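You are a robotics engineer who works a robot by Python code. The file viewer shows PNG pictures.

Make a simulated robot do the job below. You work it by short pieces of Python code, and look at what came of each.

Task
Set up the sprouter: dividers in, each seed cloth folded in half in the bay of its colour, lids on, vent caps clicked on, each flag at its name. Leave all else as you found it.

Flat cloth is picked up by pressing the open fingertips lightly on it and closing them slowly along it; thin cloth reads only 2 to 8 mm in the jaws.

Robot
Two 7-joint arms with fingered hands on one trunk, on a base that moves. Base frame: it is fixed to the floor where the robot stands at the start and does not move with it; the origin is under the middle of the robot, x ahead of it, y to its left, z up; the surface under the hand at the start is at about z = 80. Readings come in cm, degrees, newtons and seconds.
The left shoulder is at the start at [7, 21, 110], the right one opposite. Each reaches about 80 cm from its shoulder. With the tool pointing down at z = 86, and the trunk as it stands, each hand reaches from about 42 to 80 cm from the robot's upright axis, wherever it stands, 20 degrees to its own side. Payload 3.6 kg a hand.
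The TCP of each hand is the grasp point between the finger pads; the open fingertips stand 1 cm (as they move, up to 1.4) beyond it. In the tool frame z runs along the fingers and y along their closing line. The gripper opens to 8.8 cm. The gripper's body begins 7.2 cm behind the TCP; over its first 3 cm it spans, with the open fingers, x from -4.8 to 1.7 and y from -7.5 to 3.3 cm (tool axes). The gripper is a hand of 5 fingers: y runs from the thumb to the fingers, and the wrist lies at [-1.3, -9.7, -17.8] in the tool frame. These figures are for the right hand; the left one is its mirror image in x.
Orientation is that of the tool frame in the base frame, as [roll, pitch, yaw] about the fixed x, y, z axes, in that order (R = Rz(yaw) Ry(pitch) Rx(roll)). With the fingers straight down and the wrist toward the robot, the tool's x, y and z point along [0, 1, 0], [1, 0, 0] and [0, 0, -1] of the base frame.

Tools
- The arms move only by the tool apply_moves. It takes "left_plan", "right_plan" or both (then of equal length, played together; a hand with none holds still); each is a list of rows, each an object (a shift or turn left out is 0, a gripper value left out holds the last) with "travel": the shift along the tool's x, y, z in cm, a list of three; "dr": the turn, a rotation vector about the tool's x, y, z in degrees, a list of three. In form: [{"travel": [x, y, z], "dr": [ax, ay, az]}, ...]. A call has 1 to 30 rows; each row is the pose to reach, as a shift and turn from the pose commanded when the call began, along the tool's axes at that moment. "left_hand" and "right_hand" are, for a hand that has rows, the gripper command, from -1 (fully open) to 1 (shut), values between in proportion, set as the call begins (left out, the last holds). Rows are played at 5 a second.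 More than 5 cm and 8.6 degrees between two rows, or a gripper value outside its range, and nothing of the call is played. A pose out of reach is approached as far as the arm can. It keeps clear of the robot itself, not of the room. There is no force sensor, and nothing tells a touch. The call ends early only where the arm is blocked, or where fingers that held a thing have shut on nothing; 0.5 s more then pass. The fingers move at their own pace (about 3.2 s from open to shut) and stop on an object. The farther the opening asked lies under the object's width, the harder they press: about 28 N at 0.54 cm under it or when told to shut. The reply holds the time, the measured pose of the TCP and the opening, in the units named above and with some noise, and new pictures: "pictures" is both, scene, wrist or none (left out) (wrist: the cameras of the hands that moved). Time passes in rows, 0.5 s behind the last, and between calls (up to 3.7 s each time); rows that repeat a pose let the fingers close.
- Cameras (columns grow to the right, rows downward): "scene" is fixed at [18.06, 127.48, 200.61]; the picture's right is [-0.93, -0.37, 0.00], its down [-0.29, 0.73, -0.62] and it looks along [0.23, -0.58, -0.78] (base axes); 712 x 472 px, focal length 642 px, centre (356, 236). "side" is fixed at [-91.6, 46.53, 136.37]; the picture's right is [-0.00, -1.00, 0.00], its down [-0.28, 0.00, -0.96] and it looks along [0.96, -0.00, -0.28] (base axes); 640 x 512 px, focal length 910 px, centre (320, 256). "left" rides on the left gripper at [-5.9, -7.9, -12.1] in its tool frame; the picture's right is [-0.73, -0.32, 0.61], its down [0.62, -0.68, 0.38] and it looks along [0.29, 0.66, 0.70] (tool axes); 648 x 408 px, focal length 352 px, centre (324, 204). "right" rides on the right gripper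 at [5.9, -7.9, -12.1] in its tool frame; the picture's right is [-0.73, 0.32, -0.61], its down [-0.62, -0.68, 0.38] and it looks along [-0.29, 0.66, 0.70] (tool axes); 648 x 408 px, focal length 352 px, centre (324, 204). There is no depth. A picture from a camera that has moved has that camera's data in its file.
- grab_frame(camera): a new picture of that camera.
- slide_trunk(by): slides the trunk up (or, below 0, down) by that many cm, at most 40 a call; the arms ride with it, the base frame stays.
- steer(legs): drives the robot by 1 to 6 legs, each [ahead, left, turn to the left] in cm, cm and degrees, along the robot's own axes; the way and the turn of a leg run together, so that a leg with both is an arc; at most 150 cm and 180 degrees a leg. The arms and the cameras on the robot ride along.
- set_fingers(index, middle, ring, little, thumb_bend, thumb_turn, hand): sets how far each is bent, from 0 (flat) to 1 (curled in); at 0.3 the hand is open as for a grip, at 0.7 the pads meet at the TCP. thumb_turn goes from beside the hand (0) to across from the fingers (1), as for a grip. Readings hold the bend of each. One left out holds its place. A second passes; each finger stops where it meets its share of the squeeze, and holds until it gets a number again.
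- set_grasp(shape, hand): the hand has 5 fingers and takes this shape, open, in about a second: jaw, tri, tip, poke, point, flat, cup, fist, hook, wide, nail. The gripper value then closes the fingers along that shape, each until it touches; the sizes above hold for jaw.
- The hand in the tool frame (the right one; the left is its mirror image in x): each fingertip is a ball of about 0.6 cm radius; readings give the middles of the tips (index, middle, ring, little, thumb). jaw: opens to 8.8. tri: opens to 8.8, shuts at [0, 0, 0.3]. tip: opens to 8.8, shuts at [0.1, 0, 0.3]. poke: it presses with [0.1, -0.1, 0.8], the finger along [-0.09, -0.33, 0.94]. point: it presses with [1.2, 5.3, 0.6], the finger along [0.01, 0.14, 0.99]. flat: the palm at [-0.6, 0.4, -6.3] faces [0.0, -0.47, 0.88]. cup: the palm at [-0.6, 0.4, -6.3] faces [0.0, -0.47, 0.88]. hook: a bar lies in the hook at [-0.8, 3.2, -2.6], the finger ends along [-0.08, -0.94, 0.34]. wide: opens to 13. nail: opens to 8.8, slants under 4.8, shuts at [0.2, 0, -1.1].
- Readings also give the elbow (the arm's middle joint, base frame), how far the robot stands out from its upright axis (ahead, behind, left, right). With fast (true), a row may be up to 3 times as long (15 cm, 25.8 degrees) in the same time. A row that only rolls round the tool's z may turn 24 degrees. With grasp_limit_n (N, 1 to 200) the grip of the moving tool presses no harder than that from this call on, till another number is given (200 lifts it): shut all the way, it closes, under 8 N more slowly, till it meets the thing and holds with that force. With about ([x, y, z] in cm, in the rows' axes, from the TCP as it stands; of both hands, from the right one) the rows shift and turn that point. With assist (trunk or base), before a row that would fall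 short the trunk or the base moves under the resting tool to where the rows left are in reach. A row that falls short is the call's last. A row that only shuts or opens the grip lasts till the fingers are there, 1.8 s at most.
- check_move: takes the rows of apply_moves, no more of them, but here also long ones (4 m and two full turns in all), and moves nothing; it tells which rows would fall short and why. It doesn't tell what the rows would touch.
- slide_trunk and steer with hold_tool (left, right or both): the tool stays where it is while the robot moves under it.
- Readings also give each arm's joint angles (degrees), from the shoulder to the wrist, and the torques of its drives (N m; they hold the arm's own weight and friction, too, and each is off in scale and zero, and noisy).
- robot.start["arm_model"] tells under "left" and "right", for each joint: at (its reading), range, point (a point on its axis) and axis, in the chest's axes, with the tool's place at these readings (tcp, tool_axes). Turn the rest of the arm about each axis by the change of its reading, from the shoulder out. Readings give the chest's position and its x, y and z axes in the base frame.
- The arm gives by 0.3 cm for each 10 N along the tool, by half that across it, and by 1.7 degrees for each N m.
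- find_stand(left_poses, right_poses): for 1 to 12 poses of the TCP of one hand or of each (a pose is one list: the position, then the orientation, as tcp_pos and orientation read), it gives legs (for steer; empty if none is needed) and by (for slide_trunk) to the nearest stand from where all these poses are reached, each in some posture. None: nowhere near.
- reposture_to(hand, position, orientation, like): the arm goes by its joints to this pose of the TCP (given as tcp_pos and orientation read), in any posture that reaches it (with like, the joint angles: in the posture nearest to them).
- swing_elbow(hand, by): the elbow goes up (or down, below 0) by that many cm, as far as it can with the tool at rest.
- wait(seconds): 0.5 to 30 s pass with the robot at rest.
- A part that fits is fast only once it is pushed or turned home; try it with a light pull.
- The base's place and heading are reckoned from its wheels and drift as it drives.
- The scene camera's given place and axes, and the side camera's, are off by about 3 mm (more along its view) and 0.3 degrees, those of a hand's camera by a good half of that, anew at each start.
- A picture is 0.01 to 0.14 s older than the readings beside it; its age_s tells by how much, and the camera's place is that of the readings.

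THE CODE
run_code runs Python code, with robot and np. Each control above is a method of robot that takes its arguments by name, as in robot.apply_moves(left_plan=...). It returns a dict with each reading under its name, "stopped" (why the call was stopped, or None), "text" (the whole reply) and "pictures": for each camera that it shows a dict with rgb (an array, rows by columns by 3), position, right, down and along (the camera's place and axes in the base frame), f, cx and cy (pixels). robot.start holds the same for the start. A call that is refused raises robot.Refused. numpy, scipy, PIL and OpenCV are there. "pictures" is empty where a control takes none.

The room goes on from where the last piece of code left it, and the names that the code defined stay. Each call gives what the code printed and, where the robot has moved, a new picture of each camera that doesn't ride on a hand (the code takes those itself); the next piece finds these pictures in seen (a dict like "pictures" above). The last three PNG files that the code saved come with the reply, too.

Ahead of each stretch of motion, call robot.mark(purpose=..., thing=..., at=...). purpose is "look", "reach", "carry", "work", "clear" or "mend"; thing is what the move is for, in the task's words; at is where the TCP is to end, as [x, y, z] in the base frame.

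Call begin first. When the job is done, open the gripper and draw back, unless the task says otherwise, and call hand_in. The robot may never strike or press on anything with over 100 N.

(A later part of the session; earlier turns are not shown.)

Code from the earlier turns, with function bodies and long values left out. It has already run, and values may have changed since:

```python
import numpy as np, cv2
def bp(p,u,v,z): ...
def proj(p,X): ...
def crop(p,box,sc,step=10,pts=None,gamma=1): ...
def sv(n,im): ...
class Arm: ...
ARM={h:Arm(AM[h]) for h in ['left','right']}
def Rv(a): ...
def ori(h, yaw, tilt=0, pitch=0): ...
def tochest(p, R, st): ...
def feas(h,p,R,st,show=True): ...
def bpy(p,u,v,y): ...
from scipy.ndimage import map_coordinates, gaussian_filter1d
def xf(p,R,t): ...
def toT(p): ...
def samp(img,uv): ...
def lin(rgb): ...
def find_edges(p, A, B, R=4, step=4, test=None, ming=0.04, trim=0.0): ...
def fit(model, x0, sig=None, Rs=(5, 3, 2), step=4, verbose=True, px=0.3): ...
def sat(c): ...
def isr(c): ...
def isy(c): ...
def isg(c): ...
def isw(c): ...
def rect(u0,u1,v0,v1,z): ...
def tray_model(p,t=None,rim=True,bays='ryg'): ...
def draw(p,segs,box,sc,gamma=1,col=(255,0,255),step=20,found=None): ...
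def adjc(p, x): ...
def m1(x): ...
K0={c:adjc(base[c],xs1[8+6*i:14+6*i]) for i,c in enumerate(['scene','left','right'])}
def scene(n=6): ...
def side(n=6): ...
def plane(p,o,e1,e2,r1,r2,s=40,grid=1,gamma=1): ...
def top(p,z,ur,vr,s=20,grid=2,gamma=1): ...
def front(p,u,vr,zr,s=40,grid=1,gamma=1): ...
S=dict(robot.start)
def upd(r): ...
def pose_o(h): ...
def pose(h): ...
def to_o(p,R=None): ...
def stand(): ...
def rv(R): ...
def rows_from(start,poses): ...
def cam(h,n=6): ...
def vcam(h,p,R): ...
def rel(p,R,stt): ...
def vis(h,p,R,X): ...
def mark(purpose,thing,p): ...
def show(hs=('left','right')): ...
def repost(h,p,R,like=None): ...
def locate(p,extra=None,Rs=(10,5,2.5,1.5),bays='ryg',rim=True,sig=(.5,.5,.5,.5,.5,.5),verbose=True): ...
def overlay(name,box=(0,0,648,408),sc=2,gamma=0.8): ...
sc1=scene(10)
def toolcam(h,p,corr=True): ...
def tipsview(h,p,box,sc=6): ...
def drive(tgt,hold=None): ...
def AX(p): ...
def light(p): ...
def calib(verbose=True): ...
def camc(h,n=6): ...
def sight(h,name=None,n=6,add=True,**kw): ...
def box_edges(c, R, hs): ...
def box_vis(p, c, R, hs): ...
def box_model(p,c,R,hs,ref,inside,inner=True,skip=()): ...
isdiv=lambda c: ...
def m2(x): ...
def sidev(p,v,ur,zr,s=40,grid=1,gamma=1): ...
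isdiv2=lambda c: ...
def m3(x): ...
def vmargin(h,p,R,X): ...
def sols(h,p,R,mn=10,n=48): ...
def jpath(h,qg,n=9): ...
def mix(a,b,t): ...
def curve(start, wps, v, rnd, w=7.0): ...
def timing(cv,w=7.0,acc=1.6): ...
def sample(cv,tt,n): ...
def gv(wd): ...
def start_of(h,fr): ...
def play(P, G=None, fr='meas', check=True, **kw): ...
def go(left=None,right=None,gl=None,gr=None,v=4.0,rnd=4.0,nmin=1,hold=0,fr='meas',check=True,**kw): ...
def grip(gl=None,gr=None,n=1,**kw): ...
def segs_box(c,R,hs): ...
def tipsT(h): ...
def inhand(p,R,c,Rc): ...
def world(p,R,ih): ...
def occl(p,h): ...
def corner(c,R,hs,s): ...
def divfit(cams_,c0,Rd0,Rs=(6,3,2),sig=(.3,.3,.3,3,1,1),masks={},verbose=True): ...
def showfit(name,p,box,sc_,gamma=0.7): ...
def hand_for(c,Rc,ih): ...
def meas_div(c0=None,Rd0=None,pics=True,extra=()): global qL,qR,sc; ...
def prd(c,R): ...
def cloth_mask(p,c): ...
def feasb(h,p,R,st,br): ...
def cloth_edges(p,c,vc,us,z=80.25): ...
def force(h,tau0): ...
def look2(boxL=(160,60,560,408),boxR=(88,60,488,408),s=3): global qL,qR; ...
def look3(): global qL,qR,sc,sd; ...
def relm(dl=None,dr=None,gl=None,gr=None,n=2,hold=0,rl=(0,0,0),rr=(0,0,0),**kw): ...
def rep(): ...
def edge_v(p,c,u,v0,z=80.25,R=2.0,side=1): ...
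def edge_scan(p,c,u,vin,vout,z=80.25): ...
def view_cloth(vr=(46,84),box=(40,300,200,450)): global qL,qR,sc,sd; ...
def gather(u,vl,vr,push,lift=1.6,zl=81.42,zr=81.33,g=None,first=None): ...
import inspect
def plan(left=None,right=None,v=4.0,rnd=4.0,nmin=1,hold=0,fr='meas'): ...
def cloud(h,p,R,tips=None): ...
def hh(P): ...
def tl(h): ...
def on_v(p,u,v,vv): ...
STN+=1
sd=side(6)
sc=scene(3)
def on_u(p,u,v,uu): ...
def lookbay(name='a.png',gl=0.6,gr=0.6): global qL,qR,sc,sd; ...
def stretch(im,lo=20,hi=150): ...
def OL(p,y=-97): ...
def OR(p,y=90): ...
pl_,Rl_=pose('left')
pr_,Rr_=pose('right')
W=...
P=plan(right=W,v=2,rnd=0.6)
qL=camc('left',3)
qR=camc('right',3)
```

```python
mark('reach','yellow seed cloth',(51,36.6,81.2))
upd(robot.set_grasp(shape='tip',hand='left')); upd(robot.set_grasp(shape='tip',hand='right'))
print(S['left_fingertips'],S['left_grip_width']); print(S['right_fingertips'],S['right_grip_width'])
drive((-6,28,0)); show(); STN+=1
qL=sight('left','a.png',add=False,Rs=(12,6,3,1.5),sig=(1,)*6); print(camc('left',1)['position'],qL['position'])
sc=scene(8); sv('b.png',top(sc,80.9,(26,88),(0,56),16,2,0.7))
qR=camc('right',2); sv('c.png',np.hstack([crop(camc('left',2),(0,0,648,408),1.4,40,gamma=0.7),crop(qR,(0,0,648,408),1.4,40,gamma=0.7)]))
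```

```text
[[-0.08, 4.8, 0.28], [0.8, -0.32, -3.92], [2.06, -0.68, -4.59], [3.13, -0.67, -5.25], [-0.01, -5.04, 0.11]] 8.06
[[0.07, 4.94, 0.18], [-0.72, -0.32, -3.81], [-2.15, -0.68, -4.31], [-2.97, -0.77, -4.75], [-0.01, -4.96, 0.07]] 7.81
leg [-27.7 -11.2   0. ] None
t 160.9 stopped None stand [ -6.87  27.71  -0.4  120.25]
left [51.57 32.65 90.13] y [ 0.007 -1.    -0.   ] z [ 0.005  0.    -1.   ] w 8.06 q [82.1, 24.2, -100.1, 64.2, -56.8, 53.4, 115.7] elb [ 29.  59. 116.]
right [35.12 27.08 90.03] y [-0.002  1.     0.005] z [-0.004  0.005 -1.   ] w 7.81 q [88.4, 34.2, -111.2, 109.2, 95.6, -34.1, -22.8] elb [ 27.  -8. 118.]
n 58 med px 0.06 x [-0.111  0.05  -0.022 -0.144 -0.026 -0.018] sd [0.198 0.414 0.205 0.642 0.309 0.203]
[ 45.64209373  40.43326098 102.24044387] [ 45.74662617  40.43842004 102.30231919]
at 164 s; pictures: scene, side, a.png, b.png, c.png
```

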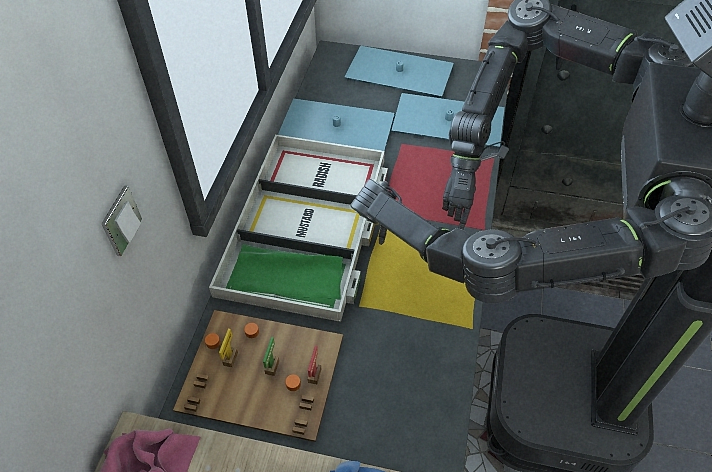

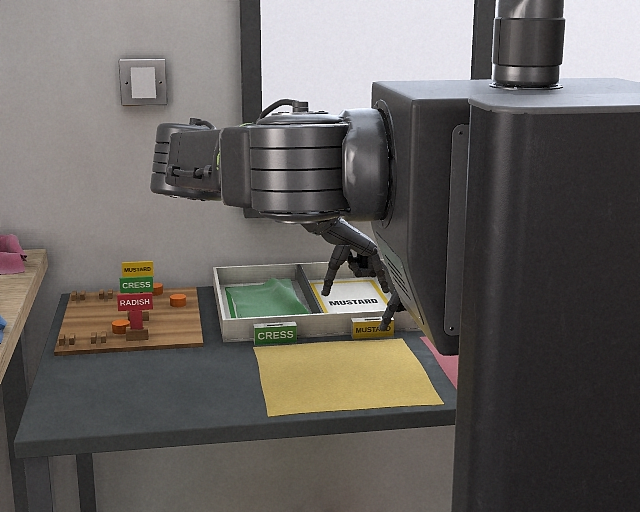

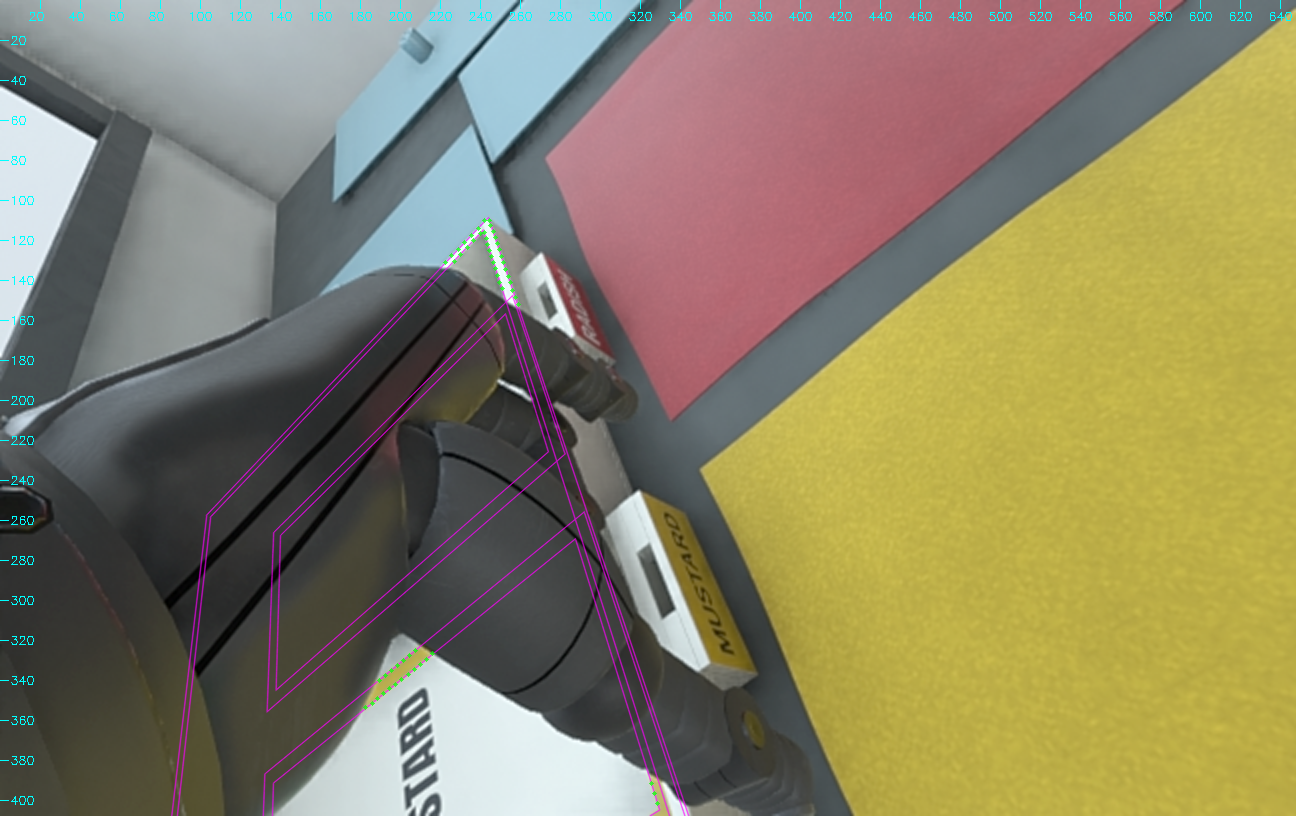

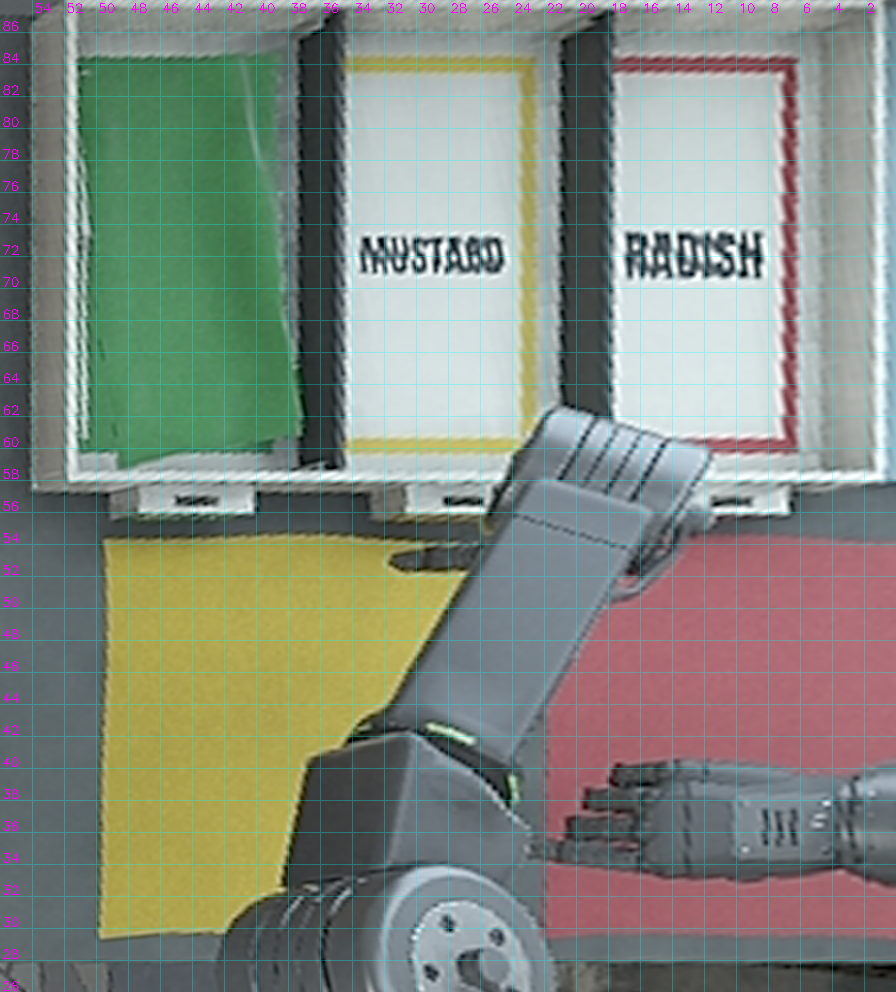

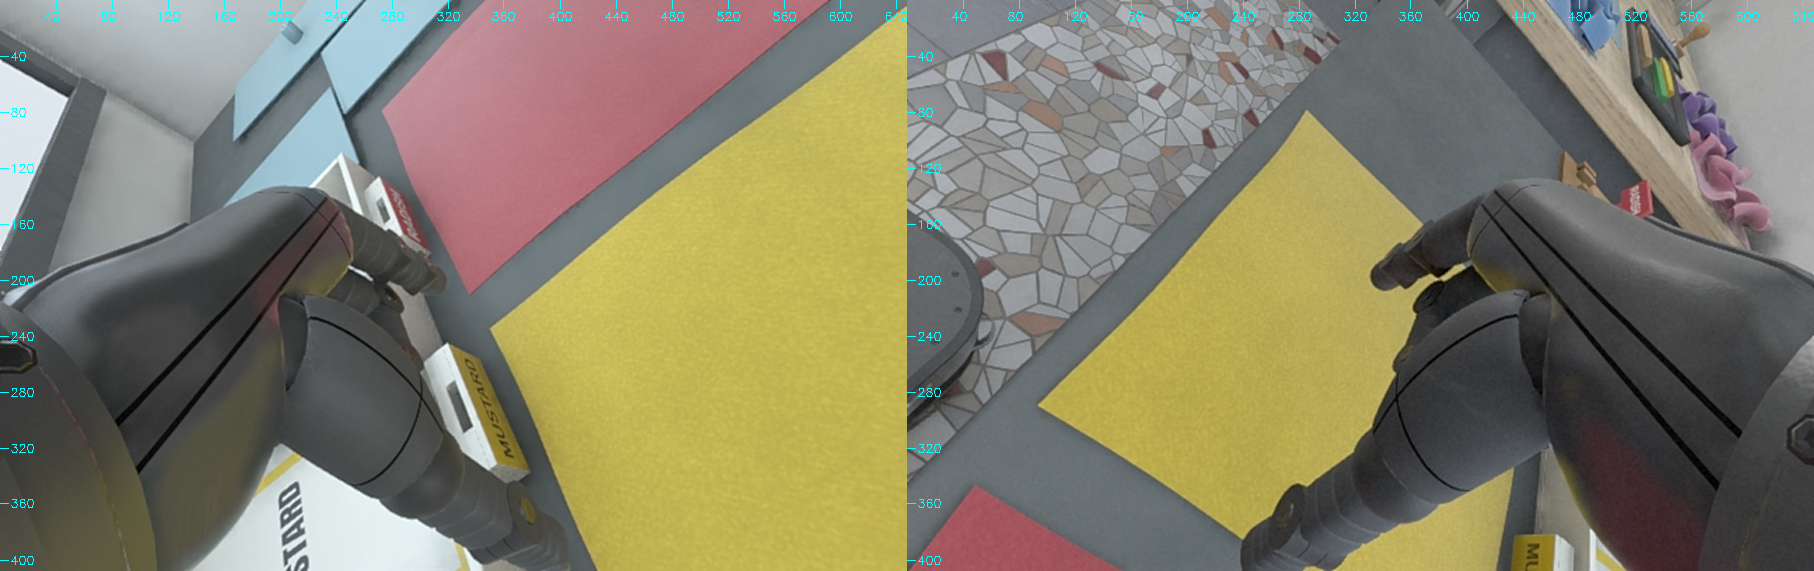

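```python
qL=camc('left',4); qR=camc('right',4)
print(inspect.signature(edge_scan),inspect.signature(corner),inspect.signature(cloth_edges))
def edgev(p,u,v0,v1,col,z=80.3):
    vs=np.linspace(v0,v1,241); uv=np.array([proj(p,np.array([u,v,z])) for v in vs])
    if uv[:,0].min()<1 or uv[:,1].min()<1 or uv[:,0].max()>p['rgb'].shape[1]-2 or uv[:,1].max()>p['rgb'].shape[0]-2: return np.nan
    im=p['rgb'].astype(float); c=np.array([map_coordinates(im[...,k],[uv[:,1]-.5,uv[:,0]-.5],order=1) for k in range(3)]).T
    a=c[:30].mean(0); b=c[-30:].mean(0); t=(c-a)@(b-a)/((b-a)@(b-a))
    if np.linalg.norm(b-a)<25: return np.nan
    return round(float(vs[np.argmax(t>0.5)]),2)
for u in (31,33.3,36,40,46,51,53):
    print(u,'R-edge: sc',edgev(K0['scene'] if isinstance(K0,dict) and 'scene' in K0 else sc1,u,26,22.7,'y') if False else edgev(sc1,u,26,22.7,'y'),'qL',edgev(qL,u,26,22.7,'y'),'qR',edgev(qR,u,26,22.7,'y'),'| L-edge: sc',edgev(sc1,u,47,51,'y'),'qR',edgev(qR,u,47,51,'y'))
print(np.round(bp(qR,93,290,80.3),2),np.round(bp(qR,286,79,80.3),2),np.round(bp(qL,350,234.5,80.3),2))
sv('a.png',np.hstack([top(sc1,80.3,(26,58),(20,52),18,2,0.8),top(qL,80.3,(26,58),(20,52),18,2,0.8),top(qR,80.3,(26,58),(20,52),18,2,0.8)]))
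```

```text
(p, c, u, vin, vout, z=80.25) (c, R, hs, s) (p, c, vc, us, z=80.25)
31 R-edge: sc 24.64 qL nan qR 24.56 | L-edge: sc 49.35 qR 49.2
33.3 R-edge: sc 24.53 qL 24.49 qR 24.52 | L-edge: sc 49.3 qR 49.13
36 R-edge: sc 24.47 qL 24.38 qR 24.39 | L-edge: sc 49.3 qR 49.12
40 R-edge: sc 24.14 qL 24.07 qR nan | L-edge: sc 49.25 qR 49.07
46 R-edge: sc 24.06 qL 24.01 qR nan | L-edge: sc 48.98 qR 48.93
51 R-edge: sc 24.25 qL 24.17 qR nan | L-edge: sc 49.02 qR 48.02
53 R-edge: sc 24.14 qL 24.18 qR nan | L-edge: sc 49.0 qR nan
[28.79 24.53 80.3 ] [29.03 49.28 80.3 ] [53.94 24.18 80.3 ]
at 167 s; pictures: a.png
```

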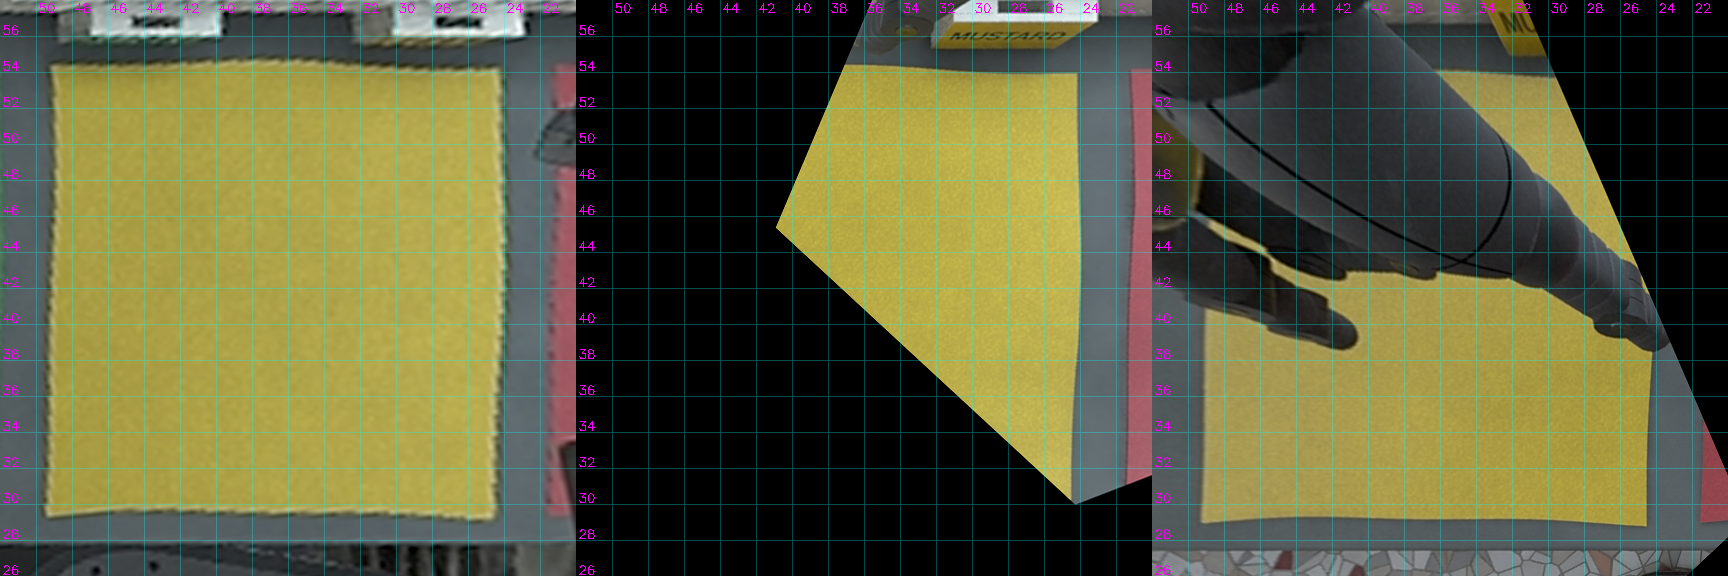

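```python
PL=OL(0,-90); PR=OR(0)
YF=np.array([50.9,36.56,0]); YN=np.array([32.8,36.83,0]); ez=np.array([0,0,1.])
mark('reach','yellow seed cloth',YF+81.2*ez)
go(left=[(YF+84.5*ez,PL),(YF+82.0*ez,PL,0.9)],right=[(YN+84.5*ez,PR),(YN+82.0*ez,PR,0.9)],v=2.2,rnd=1.5,gl=gv(4.6),gr=gv(4.6))
TAU={h:np.array(S[h+'_joint torques']) for h in ARM}
def rep2():
    print('t',S['clock'])
    for h in ARM: print(h,np.round(pose(h)[0],2),'w',S[h+'_grip_width'],'F',force(h,TAU[h])[0],'idx,th',np.round(tipsT(h)[[0,4]],2).tolist(),'tool',np.array(S[h+'_fingertips'])[[0,4]].tolist())
rep2(); show()
```

```text
t 169.9
left [50.98 36.58 81.92] w 4.54 F [0. 0. 0.] idx,th [[51.01, 33.61, 81.57], [51.0, 39.47, 81.73]] tool [[0.03, 2.97, 0.36], [0.01, -2.89, 0.19]]
right [32.84 36.91 81.95] w 4.43 F [0. 0. 0.] idx,th [[32.83, 39.82, 81.62], [32.87, 33.96, 81.61]] tool [[0.01, 2.91, 0.34], [-0.02, -2.95, 0.33]]
t 169.9 stopped None stand [ -6.86  27.71  -0.4  120.2 ]
left [50.98 36.58 81.92] y [-0.002 -1.     0.002] z [ 0.001 -0.002 -1.   ] w 4.54 q [72.6, 25.0, -98.9, 56.9, -55.8, 51.9, 103.7] elb [ 28.  59. 111.]
right [32.84 36.91 81.95] y [-0.002  1.     0.002] z [-0.002  0.002 -1.   ] w 4.43 q [78.9, 14.7, -114.8, 96.4, 78.0, -27.3, -5.1] elb [ 30.   1. 113.]
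at 170 s; pictures: scene, side
```

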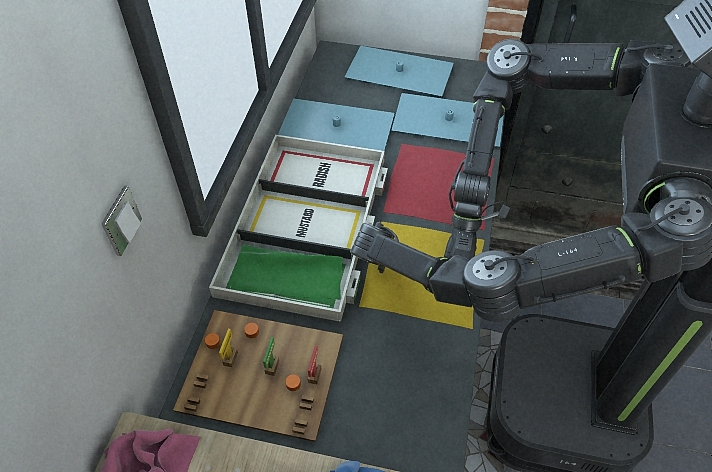

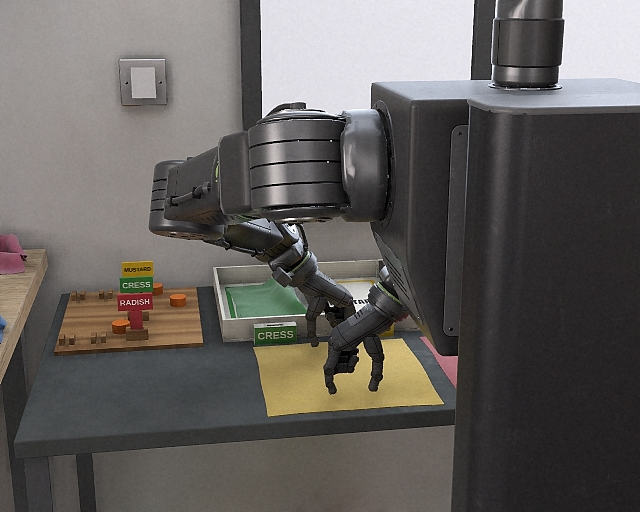

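```python
PLy=ori('left',-90,0,0.9)
go(left=[(YF+81.09*ez,PLy)],right=[(YN+81.11*ez,PR)],v=0.35); rep2()
sc0y=scene(2); sd0y=side(2)
mark('work','yellow seed cloth',YF+81.1*ez)
grip(gl=gv(2.2),gr=gv(2.2),n=5); rep2()
def view2(vr,box):
    global qL,qR,sc,sd
    qL=camc('left',2); qR=camc('right',2); sc=scene(3); sd=side(3)
    a=top(sc,80.25,(26,58),vr,22,2,0.8); b=crop(sd,box,4); n=min(len(a),len(b)); sv('b.png',np.hstack([a[:n],b[:n]]))
    sv('a.png',np.hstack([crop(qL,(200,0,648,408),1.9,40,gamma=0.8),crop(qR,(0,0,448,408),1.9,40,gamma=0.8)]))
view2((20,52),(240,270,460,446))
```

```text
t 171.6
left [50.88 36.54 81.19] w 4.57 F [-0.4  0.   2.8] idx,th [[50.9, 33.57, 80.86], [50.9, 39.43, 80.97]] tool [[0.03, 2.97, 0.36], [0.01, -2.89, 0.19]]
right [32.81 36.78 81.11] w 4.43 F [-0.5 -0.1  2.7] idx,th [[32.79, 39.69, 80.78], [32.84, 33.83, 80.77]] tool [[0.01, 2.91, 0.34], [-0.02, -2.95, 0.33]]
STOPPED stopped in row 1 (right hand): the held thing left the tool; the commanded pose is now the measured one
t 172.7
left [50.87 36.53 81.12] w 1.73 F [ 0.1 -0.4  0.2] idx,th [[50.81, 35.77, 81.1], [50.86, 37.22, 81.12]] tool [[-0.06, 0.76, 0.03], [-0.01, -0.69, 0.0]]
right [32.83 36.74 81.06] w 1.58 F [-0.3 -0.6  1.8] idx,th [[32.6, 37.5, 80.97], [32.83, 36.04, 81.06]] tool [[0.23, 0.76, 0.09], [0.0, -0.7, 0.0]]
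at 173 s; pictures: scene, side, b.png, a.png
```

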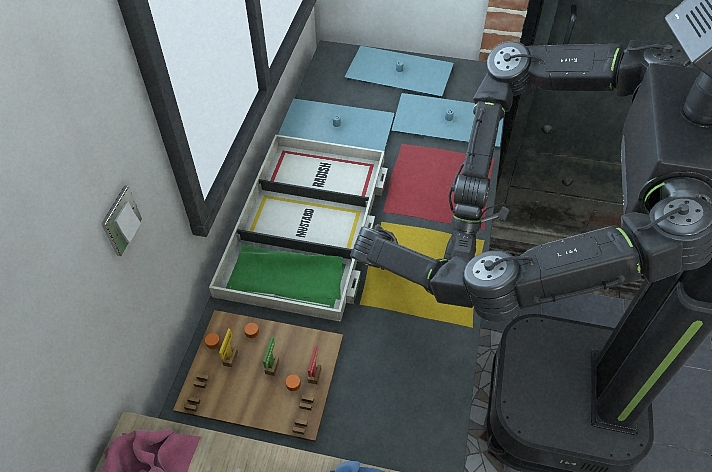

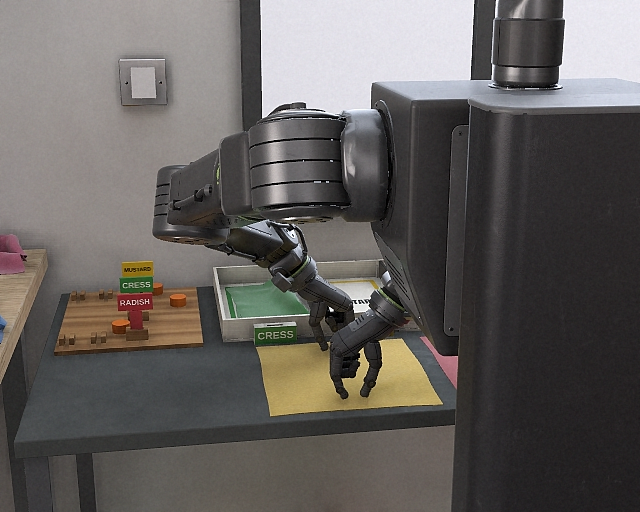

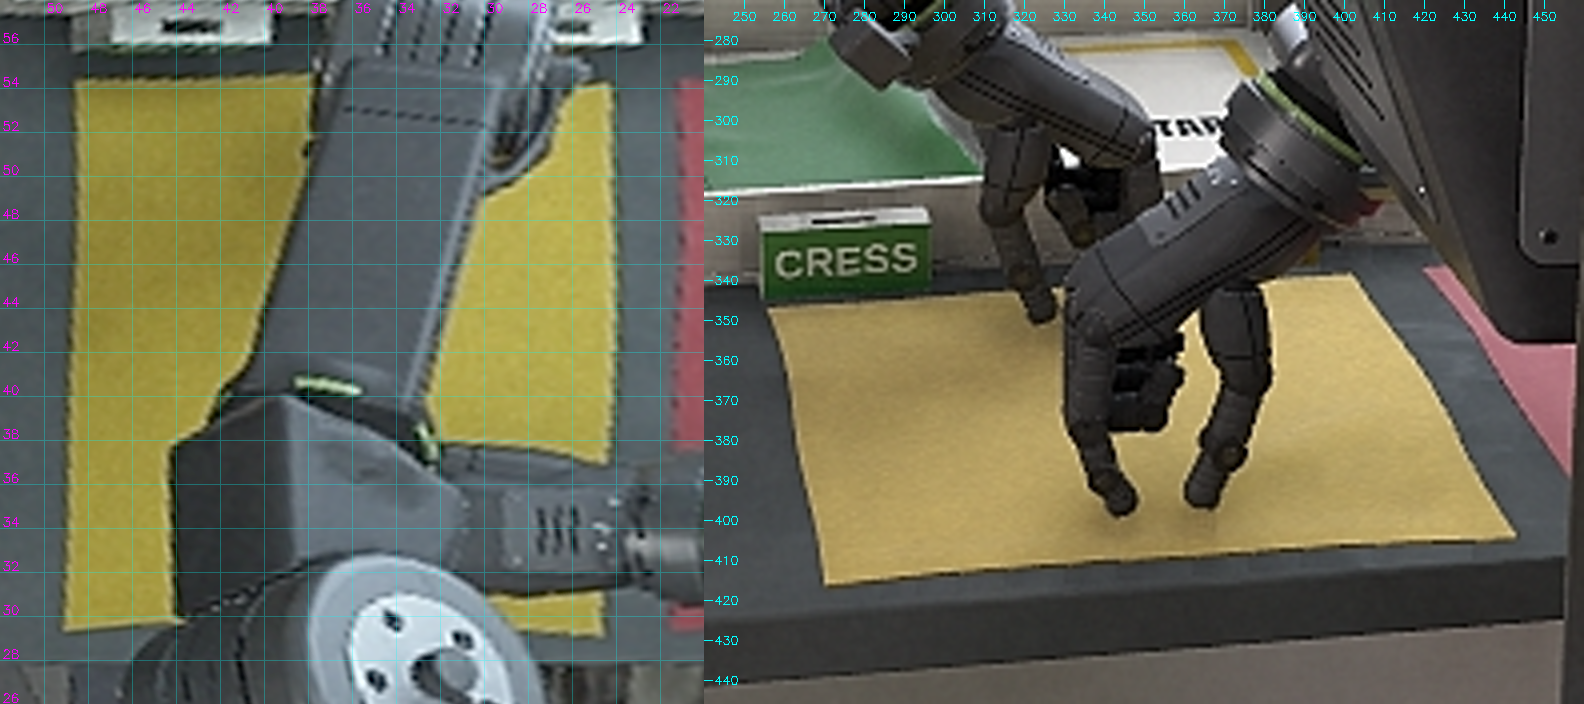

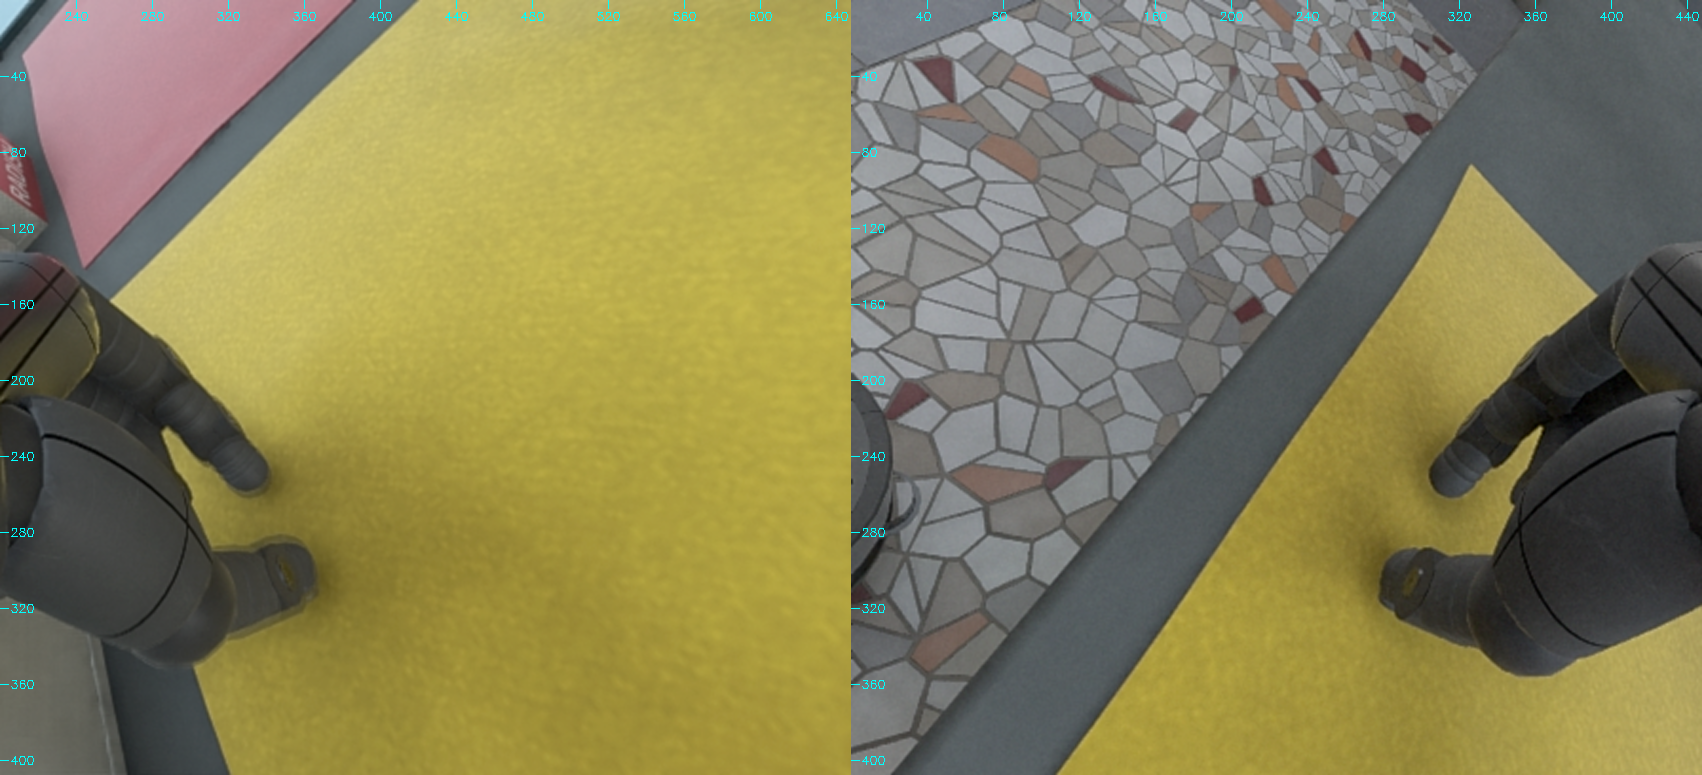

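```python
for u in (31,33.3,36,46,51,53):
    print(u,'R-edge: sc',edgev(sc,u,26,22.7,'y'),'qL',edgev(qL,u,26,22.7,'y'),'| L-edge: sc',edgev(sc,u,47,51,'y'),'qR',edgev(qR,u,47,51,'y'))
mark('mend','yellow seed cloth',YF+81.1*ez)
YF[1]=36.35; YN[1]=36.68
PLy=ori('left',-90,0,0.7)
P={'left':[(YF+81.7*ez,PLy)]*4+[(YF+81.4*ez,PLy),(YF+81.09*ez,PLy)],'right':[(YN+81.7*ez,PR)]*4+[(YN+81.4*ez,PR),(YN+81.11*ez,PR)]}
play(P,{'left':gv(4.8),'right':gv(4.8)}); rep2()
```

```text
31 R-edge: sc 24.61 qL nan | L-edge: sc 49.02 qR 48.73
33.3 R-edge: sc 24.86 qL nan | L-edge: sc 49.02 qR 48.65
36 R-edge: sc 23.14 qL nan | L-edge: sc 48.9 qR 49.57
46 R-edge: sc 24.13 qL 24.21 | L-edge: sc 48.58 qR nan
51 R-edge: sc 24.27 qL 24.35 | L-edge: sc 48.52 qR nan
53 R-edge: sc 24.24 qL 25.52 | L-edge: sc 48.58 qR nan
t 174.7
left [50.87 36.34 81.2 ] w 4.97 F [-0.   0.3  2.7] idx,th [[50.88, 33.38, 81.02], [51.0, 39.4, 80.83]] tool [[0.02, 2.96, 0.21], [0.13, -3.06, 0.35]]
right [32.84 36.71 81.11] w 4.82 F [ 0.3 -0.7  2.1] idx,th [[32.79, 39.73, 80.82], [32.89, 33.59, 80.93]] tool [[0.04, 3.02, 0.3], [-0.05, -3.12, 0.17]]
at 175 s; pictures: scene, side
```

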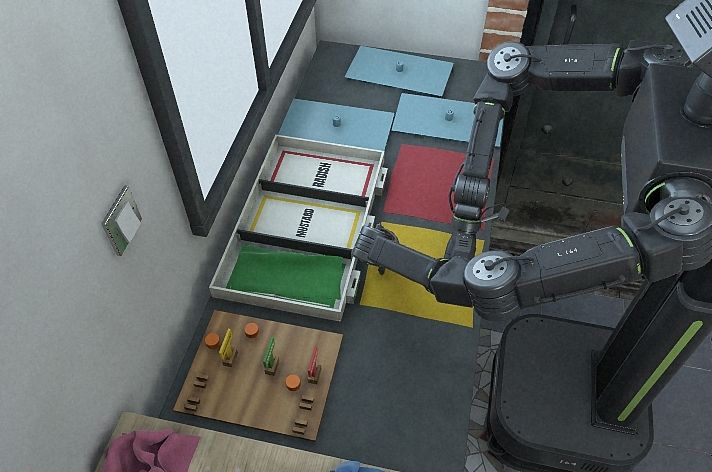

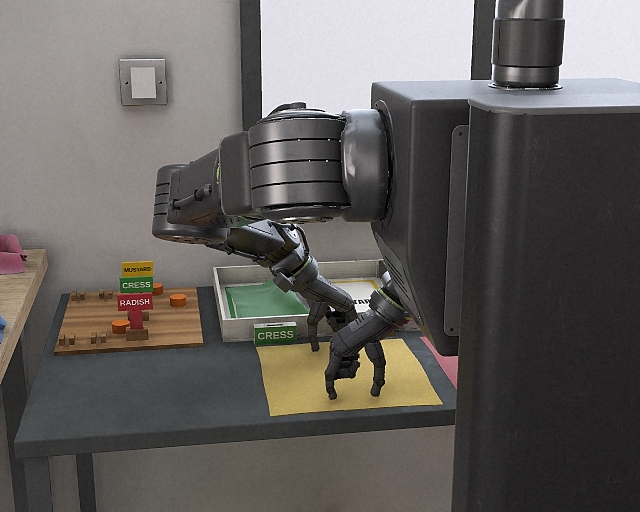

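```python
mark('work','yellow seed cloth',YF+81.1*ez)
r=relm(dl=(0,0,-0.02),dr=(0,0,-0.03),rl=(0.5,0,0),gl=1,gr=1,n=1,hold=5,grasp_limit_n=5); rep2(); show(); print(r['text'][:600])
view2((20,52),(240,270,460,446))
```

```text
t 176.5
left [50.91 36.47 81.24] w 2.59 F [-0.1  1.8  4.2] idx,th [[50.88, 34.38, 80.98], [50.86, 38.35, 80.98]] tool [[-0.03, 2.09, 0.26], [-0.05, -1.88, 0.26]]
right [32.82 36.86 81.23] w 0.61 F [1.1 4.2 2. ] idx,th [[32.82, 37.97, 80.65], [32.83, 35.53, 80.92]] tool [[0.0, 1.11, 0.58], [0.0, -1.33, 0.31]]
t 176.5 stopped None stand [ -6.85  27.72  -0.4  120.21]
left [50.91 36.47 81.24] y [-0.002 -1.    -0.   ] z [-0.  0. -1.] w 2.59 q [71.8, 24.0, -98.8, 55.2, -55.7, 52.0, 102.9] elb [ 28.  59. 111.]
right [32.82 36.86 81.23] y [-0.003  1.     0.004] z [-0.     0.004 -1.   ] w 0.61 q [77.8, 14.7, -114.9, 95.5, 77.9, -26.8, -6.1] elb [ 30.   1. 113.]
clock: 176.5
left_tcp_pos: [44.68, 44.68, 81.16]
left_orientation: [180.0, 0.0, 9.7]
left_grip_width: 2.59
left_shape: tip
left_bend: [0.56, 0.93, 0.95, 0.96, 0.6, 1.0]
left_fingertips: [[-0.03, 2.09, 0.26], [0.67, -0.34, -3.99], [2.08, -0.57, -4.62], [3.13, -0.74, -5.21], [-0.05, -1.88, 0.26]]
left_joint angles: [71.8, 24.0, -98.8, 55.2, -55.7, 52.0, 102.9]
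left_joint torques: [13.58, -0.17, 3.38, 0.97, 0.29, -0.19, -0.01]
left_elbow: [18.4, 62.5, 110.6]
right_tcp_pos: [26.79, 41.98, 81.14]
right_orientation: [179.8, 0.0, -170.0]
right_grip_width: 0.61
right_shape: tip
right_bend: [0.62, 0.93
at 177 s; pictures: scene, side, b.png, a.png
```

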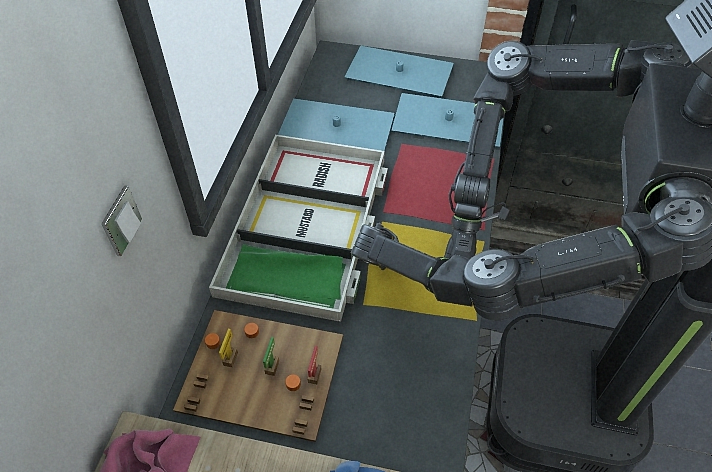

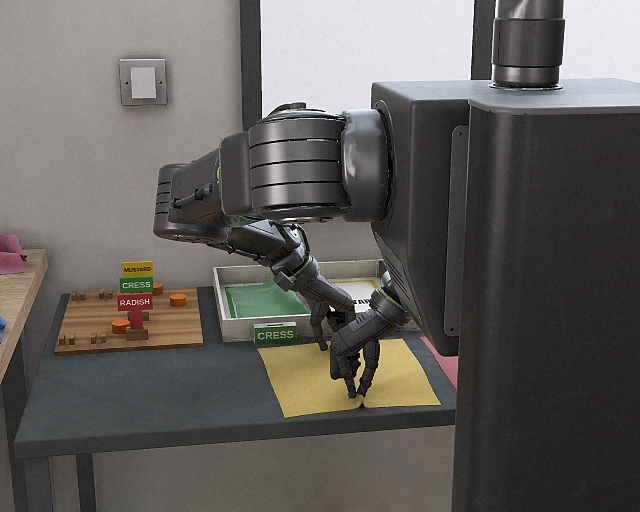

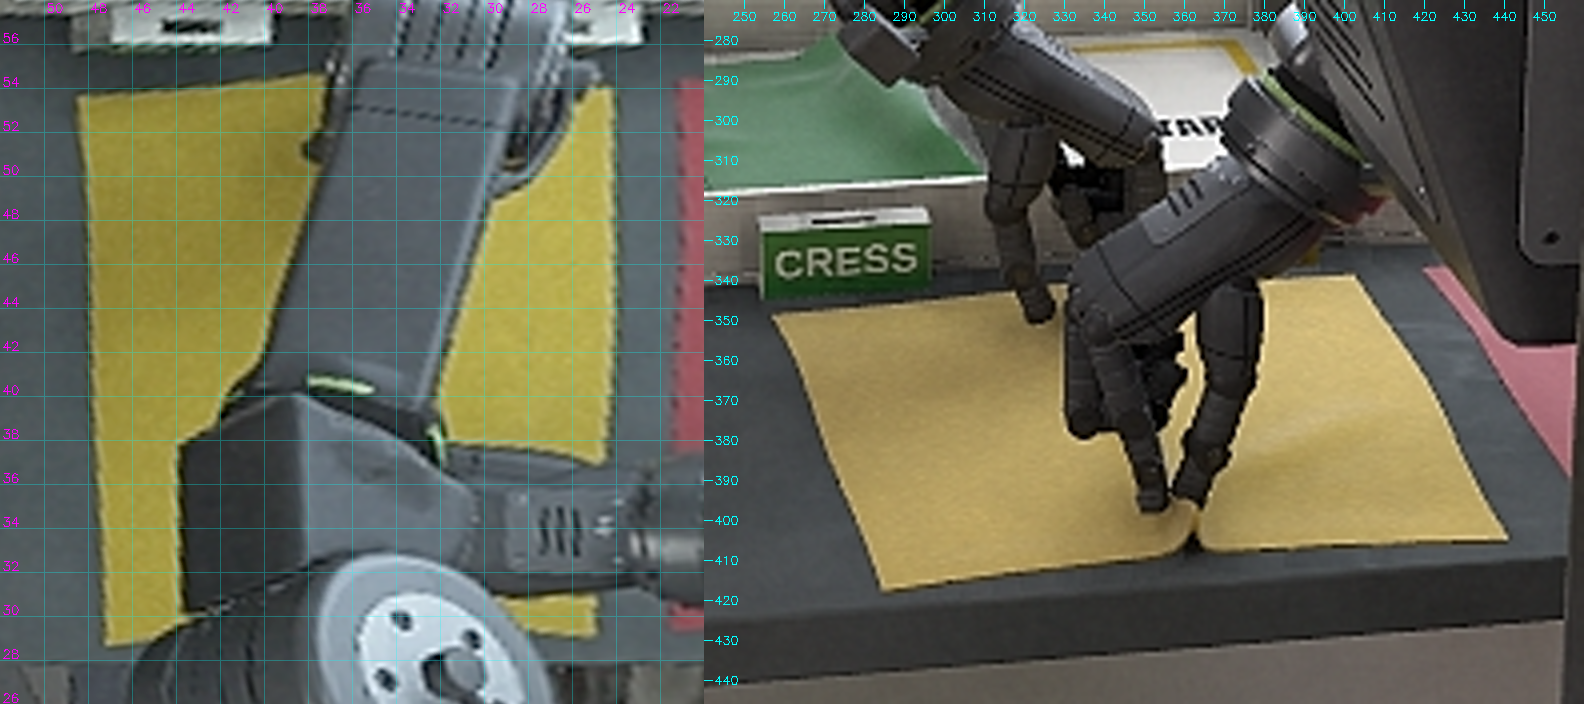

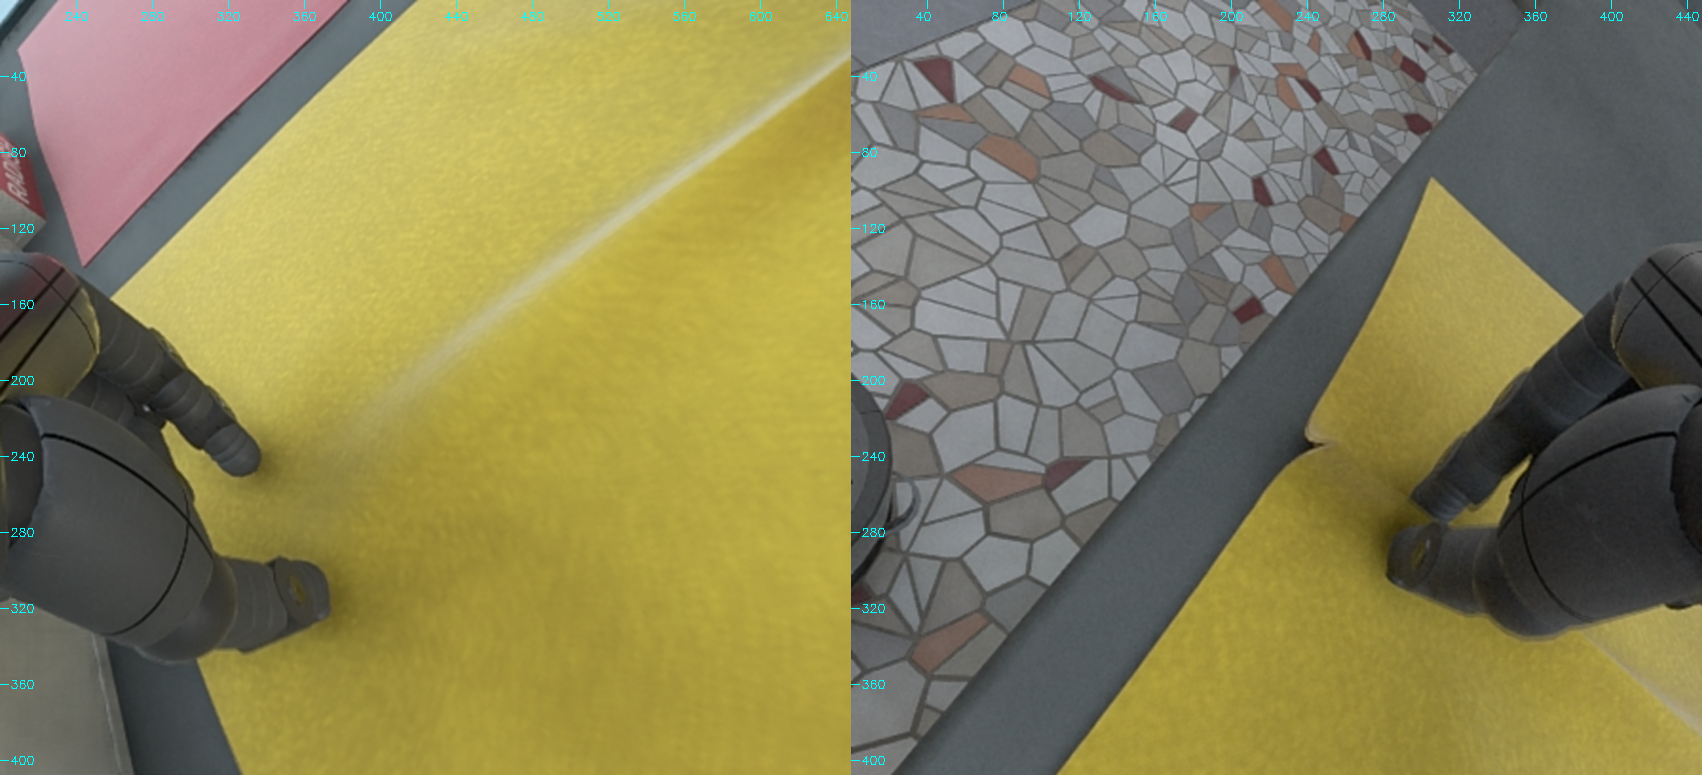

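```python
r=relm(dl=(0,0,1.2),dr=(0,0,0.08),gl=gv(4.6),gr=1,n=2,hold=3,grasp_limit_n=7); rep2()
view2((20,52),(240,270,460,446)); sv('c.png',crop(qR,(200,190,380,340),6,20,gamma=1.0))
```

```text
t 178.8
left [50.88 36.33 82.31] w 4.64 F [-0.2  0.5  0.5] idx,th [[50.9, 33.41, 82.0], [50.91, 39.35, 82.02]] tool [[0.03, 2.92, 0.31], [0.03, -3.02, 0.29]]
right [32.78 36.63 81.16] w 0.0 F [-0.6 -2.   2.9] idx,th [[32.45, 36.83, 80.84], [32.82, 35.8, 80.82]] tool [[0.33, 0.2, 0.32], [-0.04, -0.83, 0.34]]
at 179 s; pictures: scene, side, b.png, a.png, c.png
```

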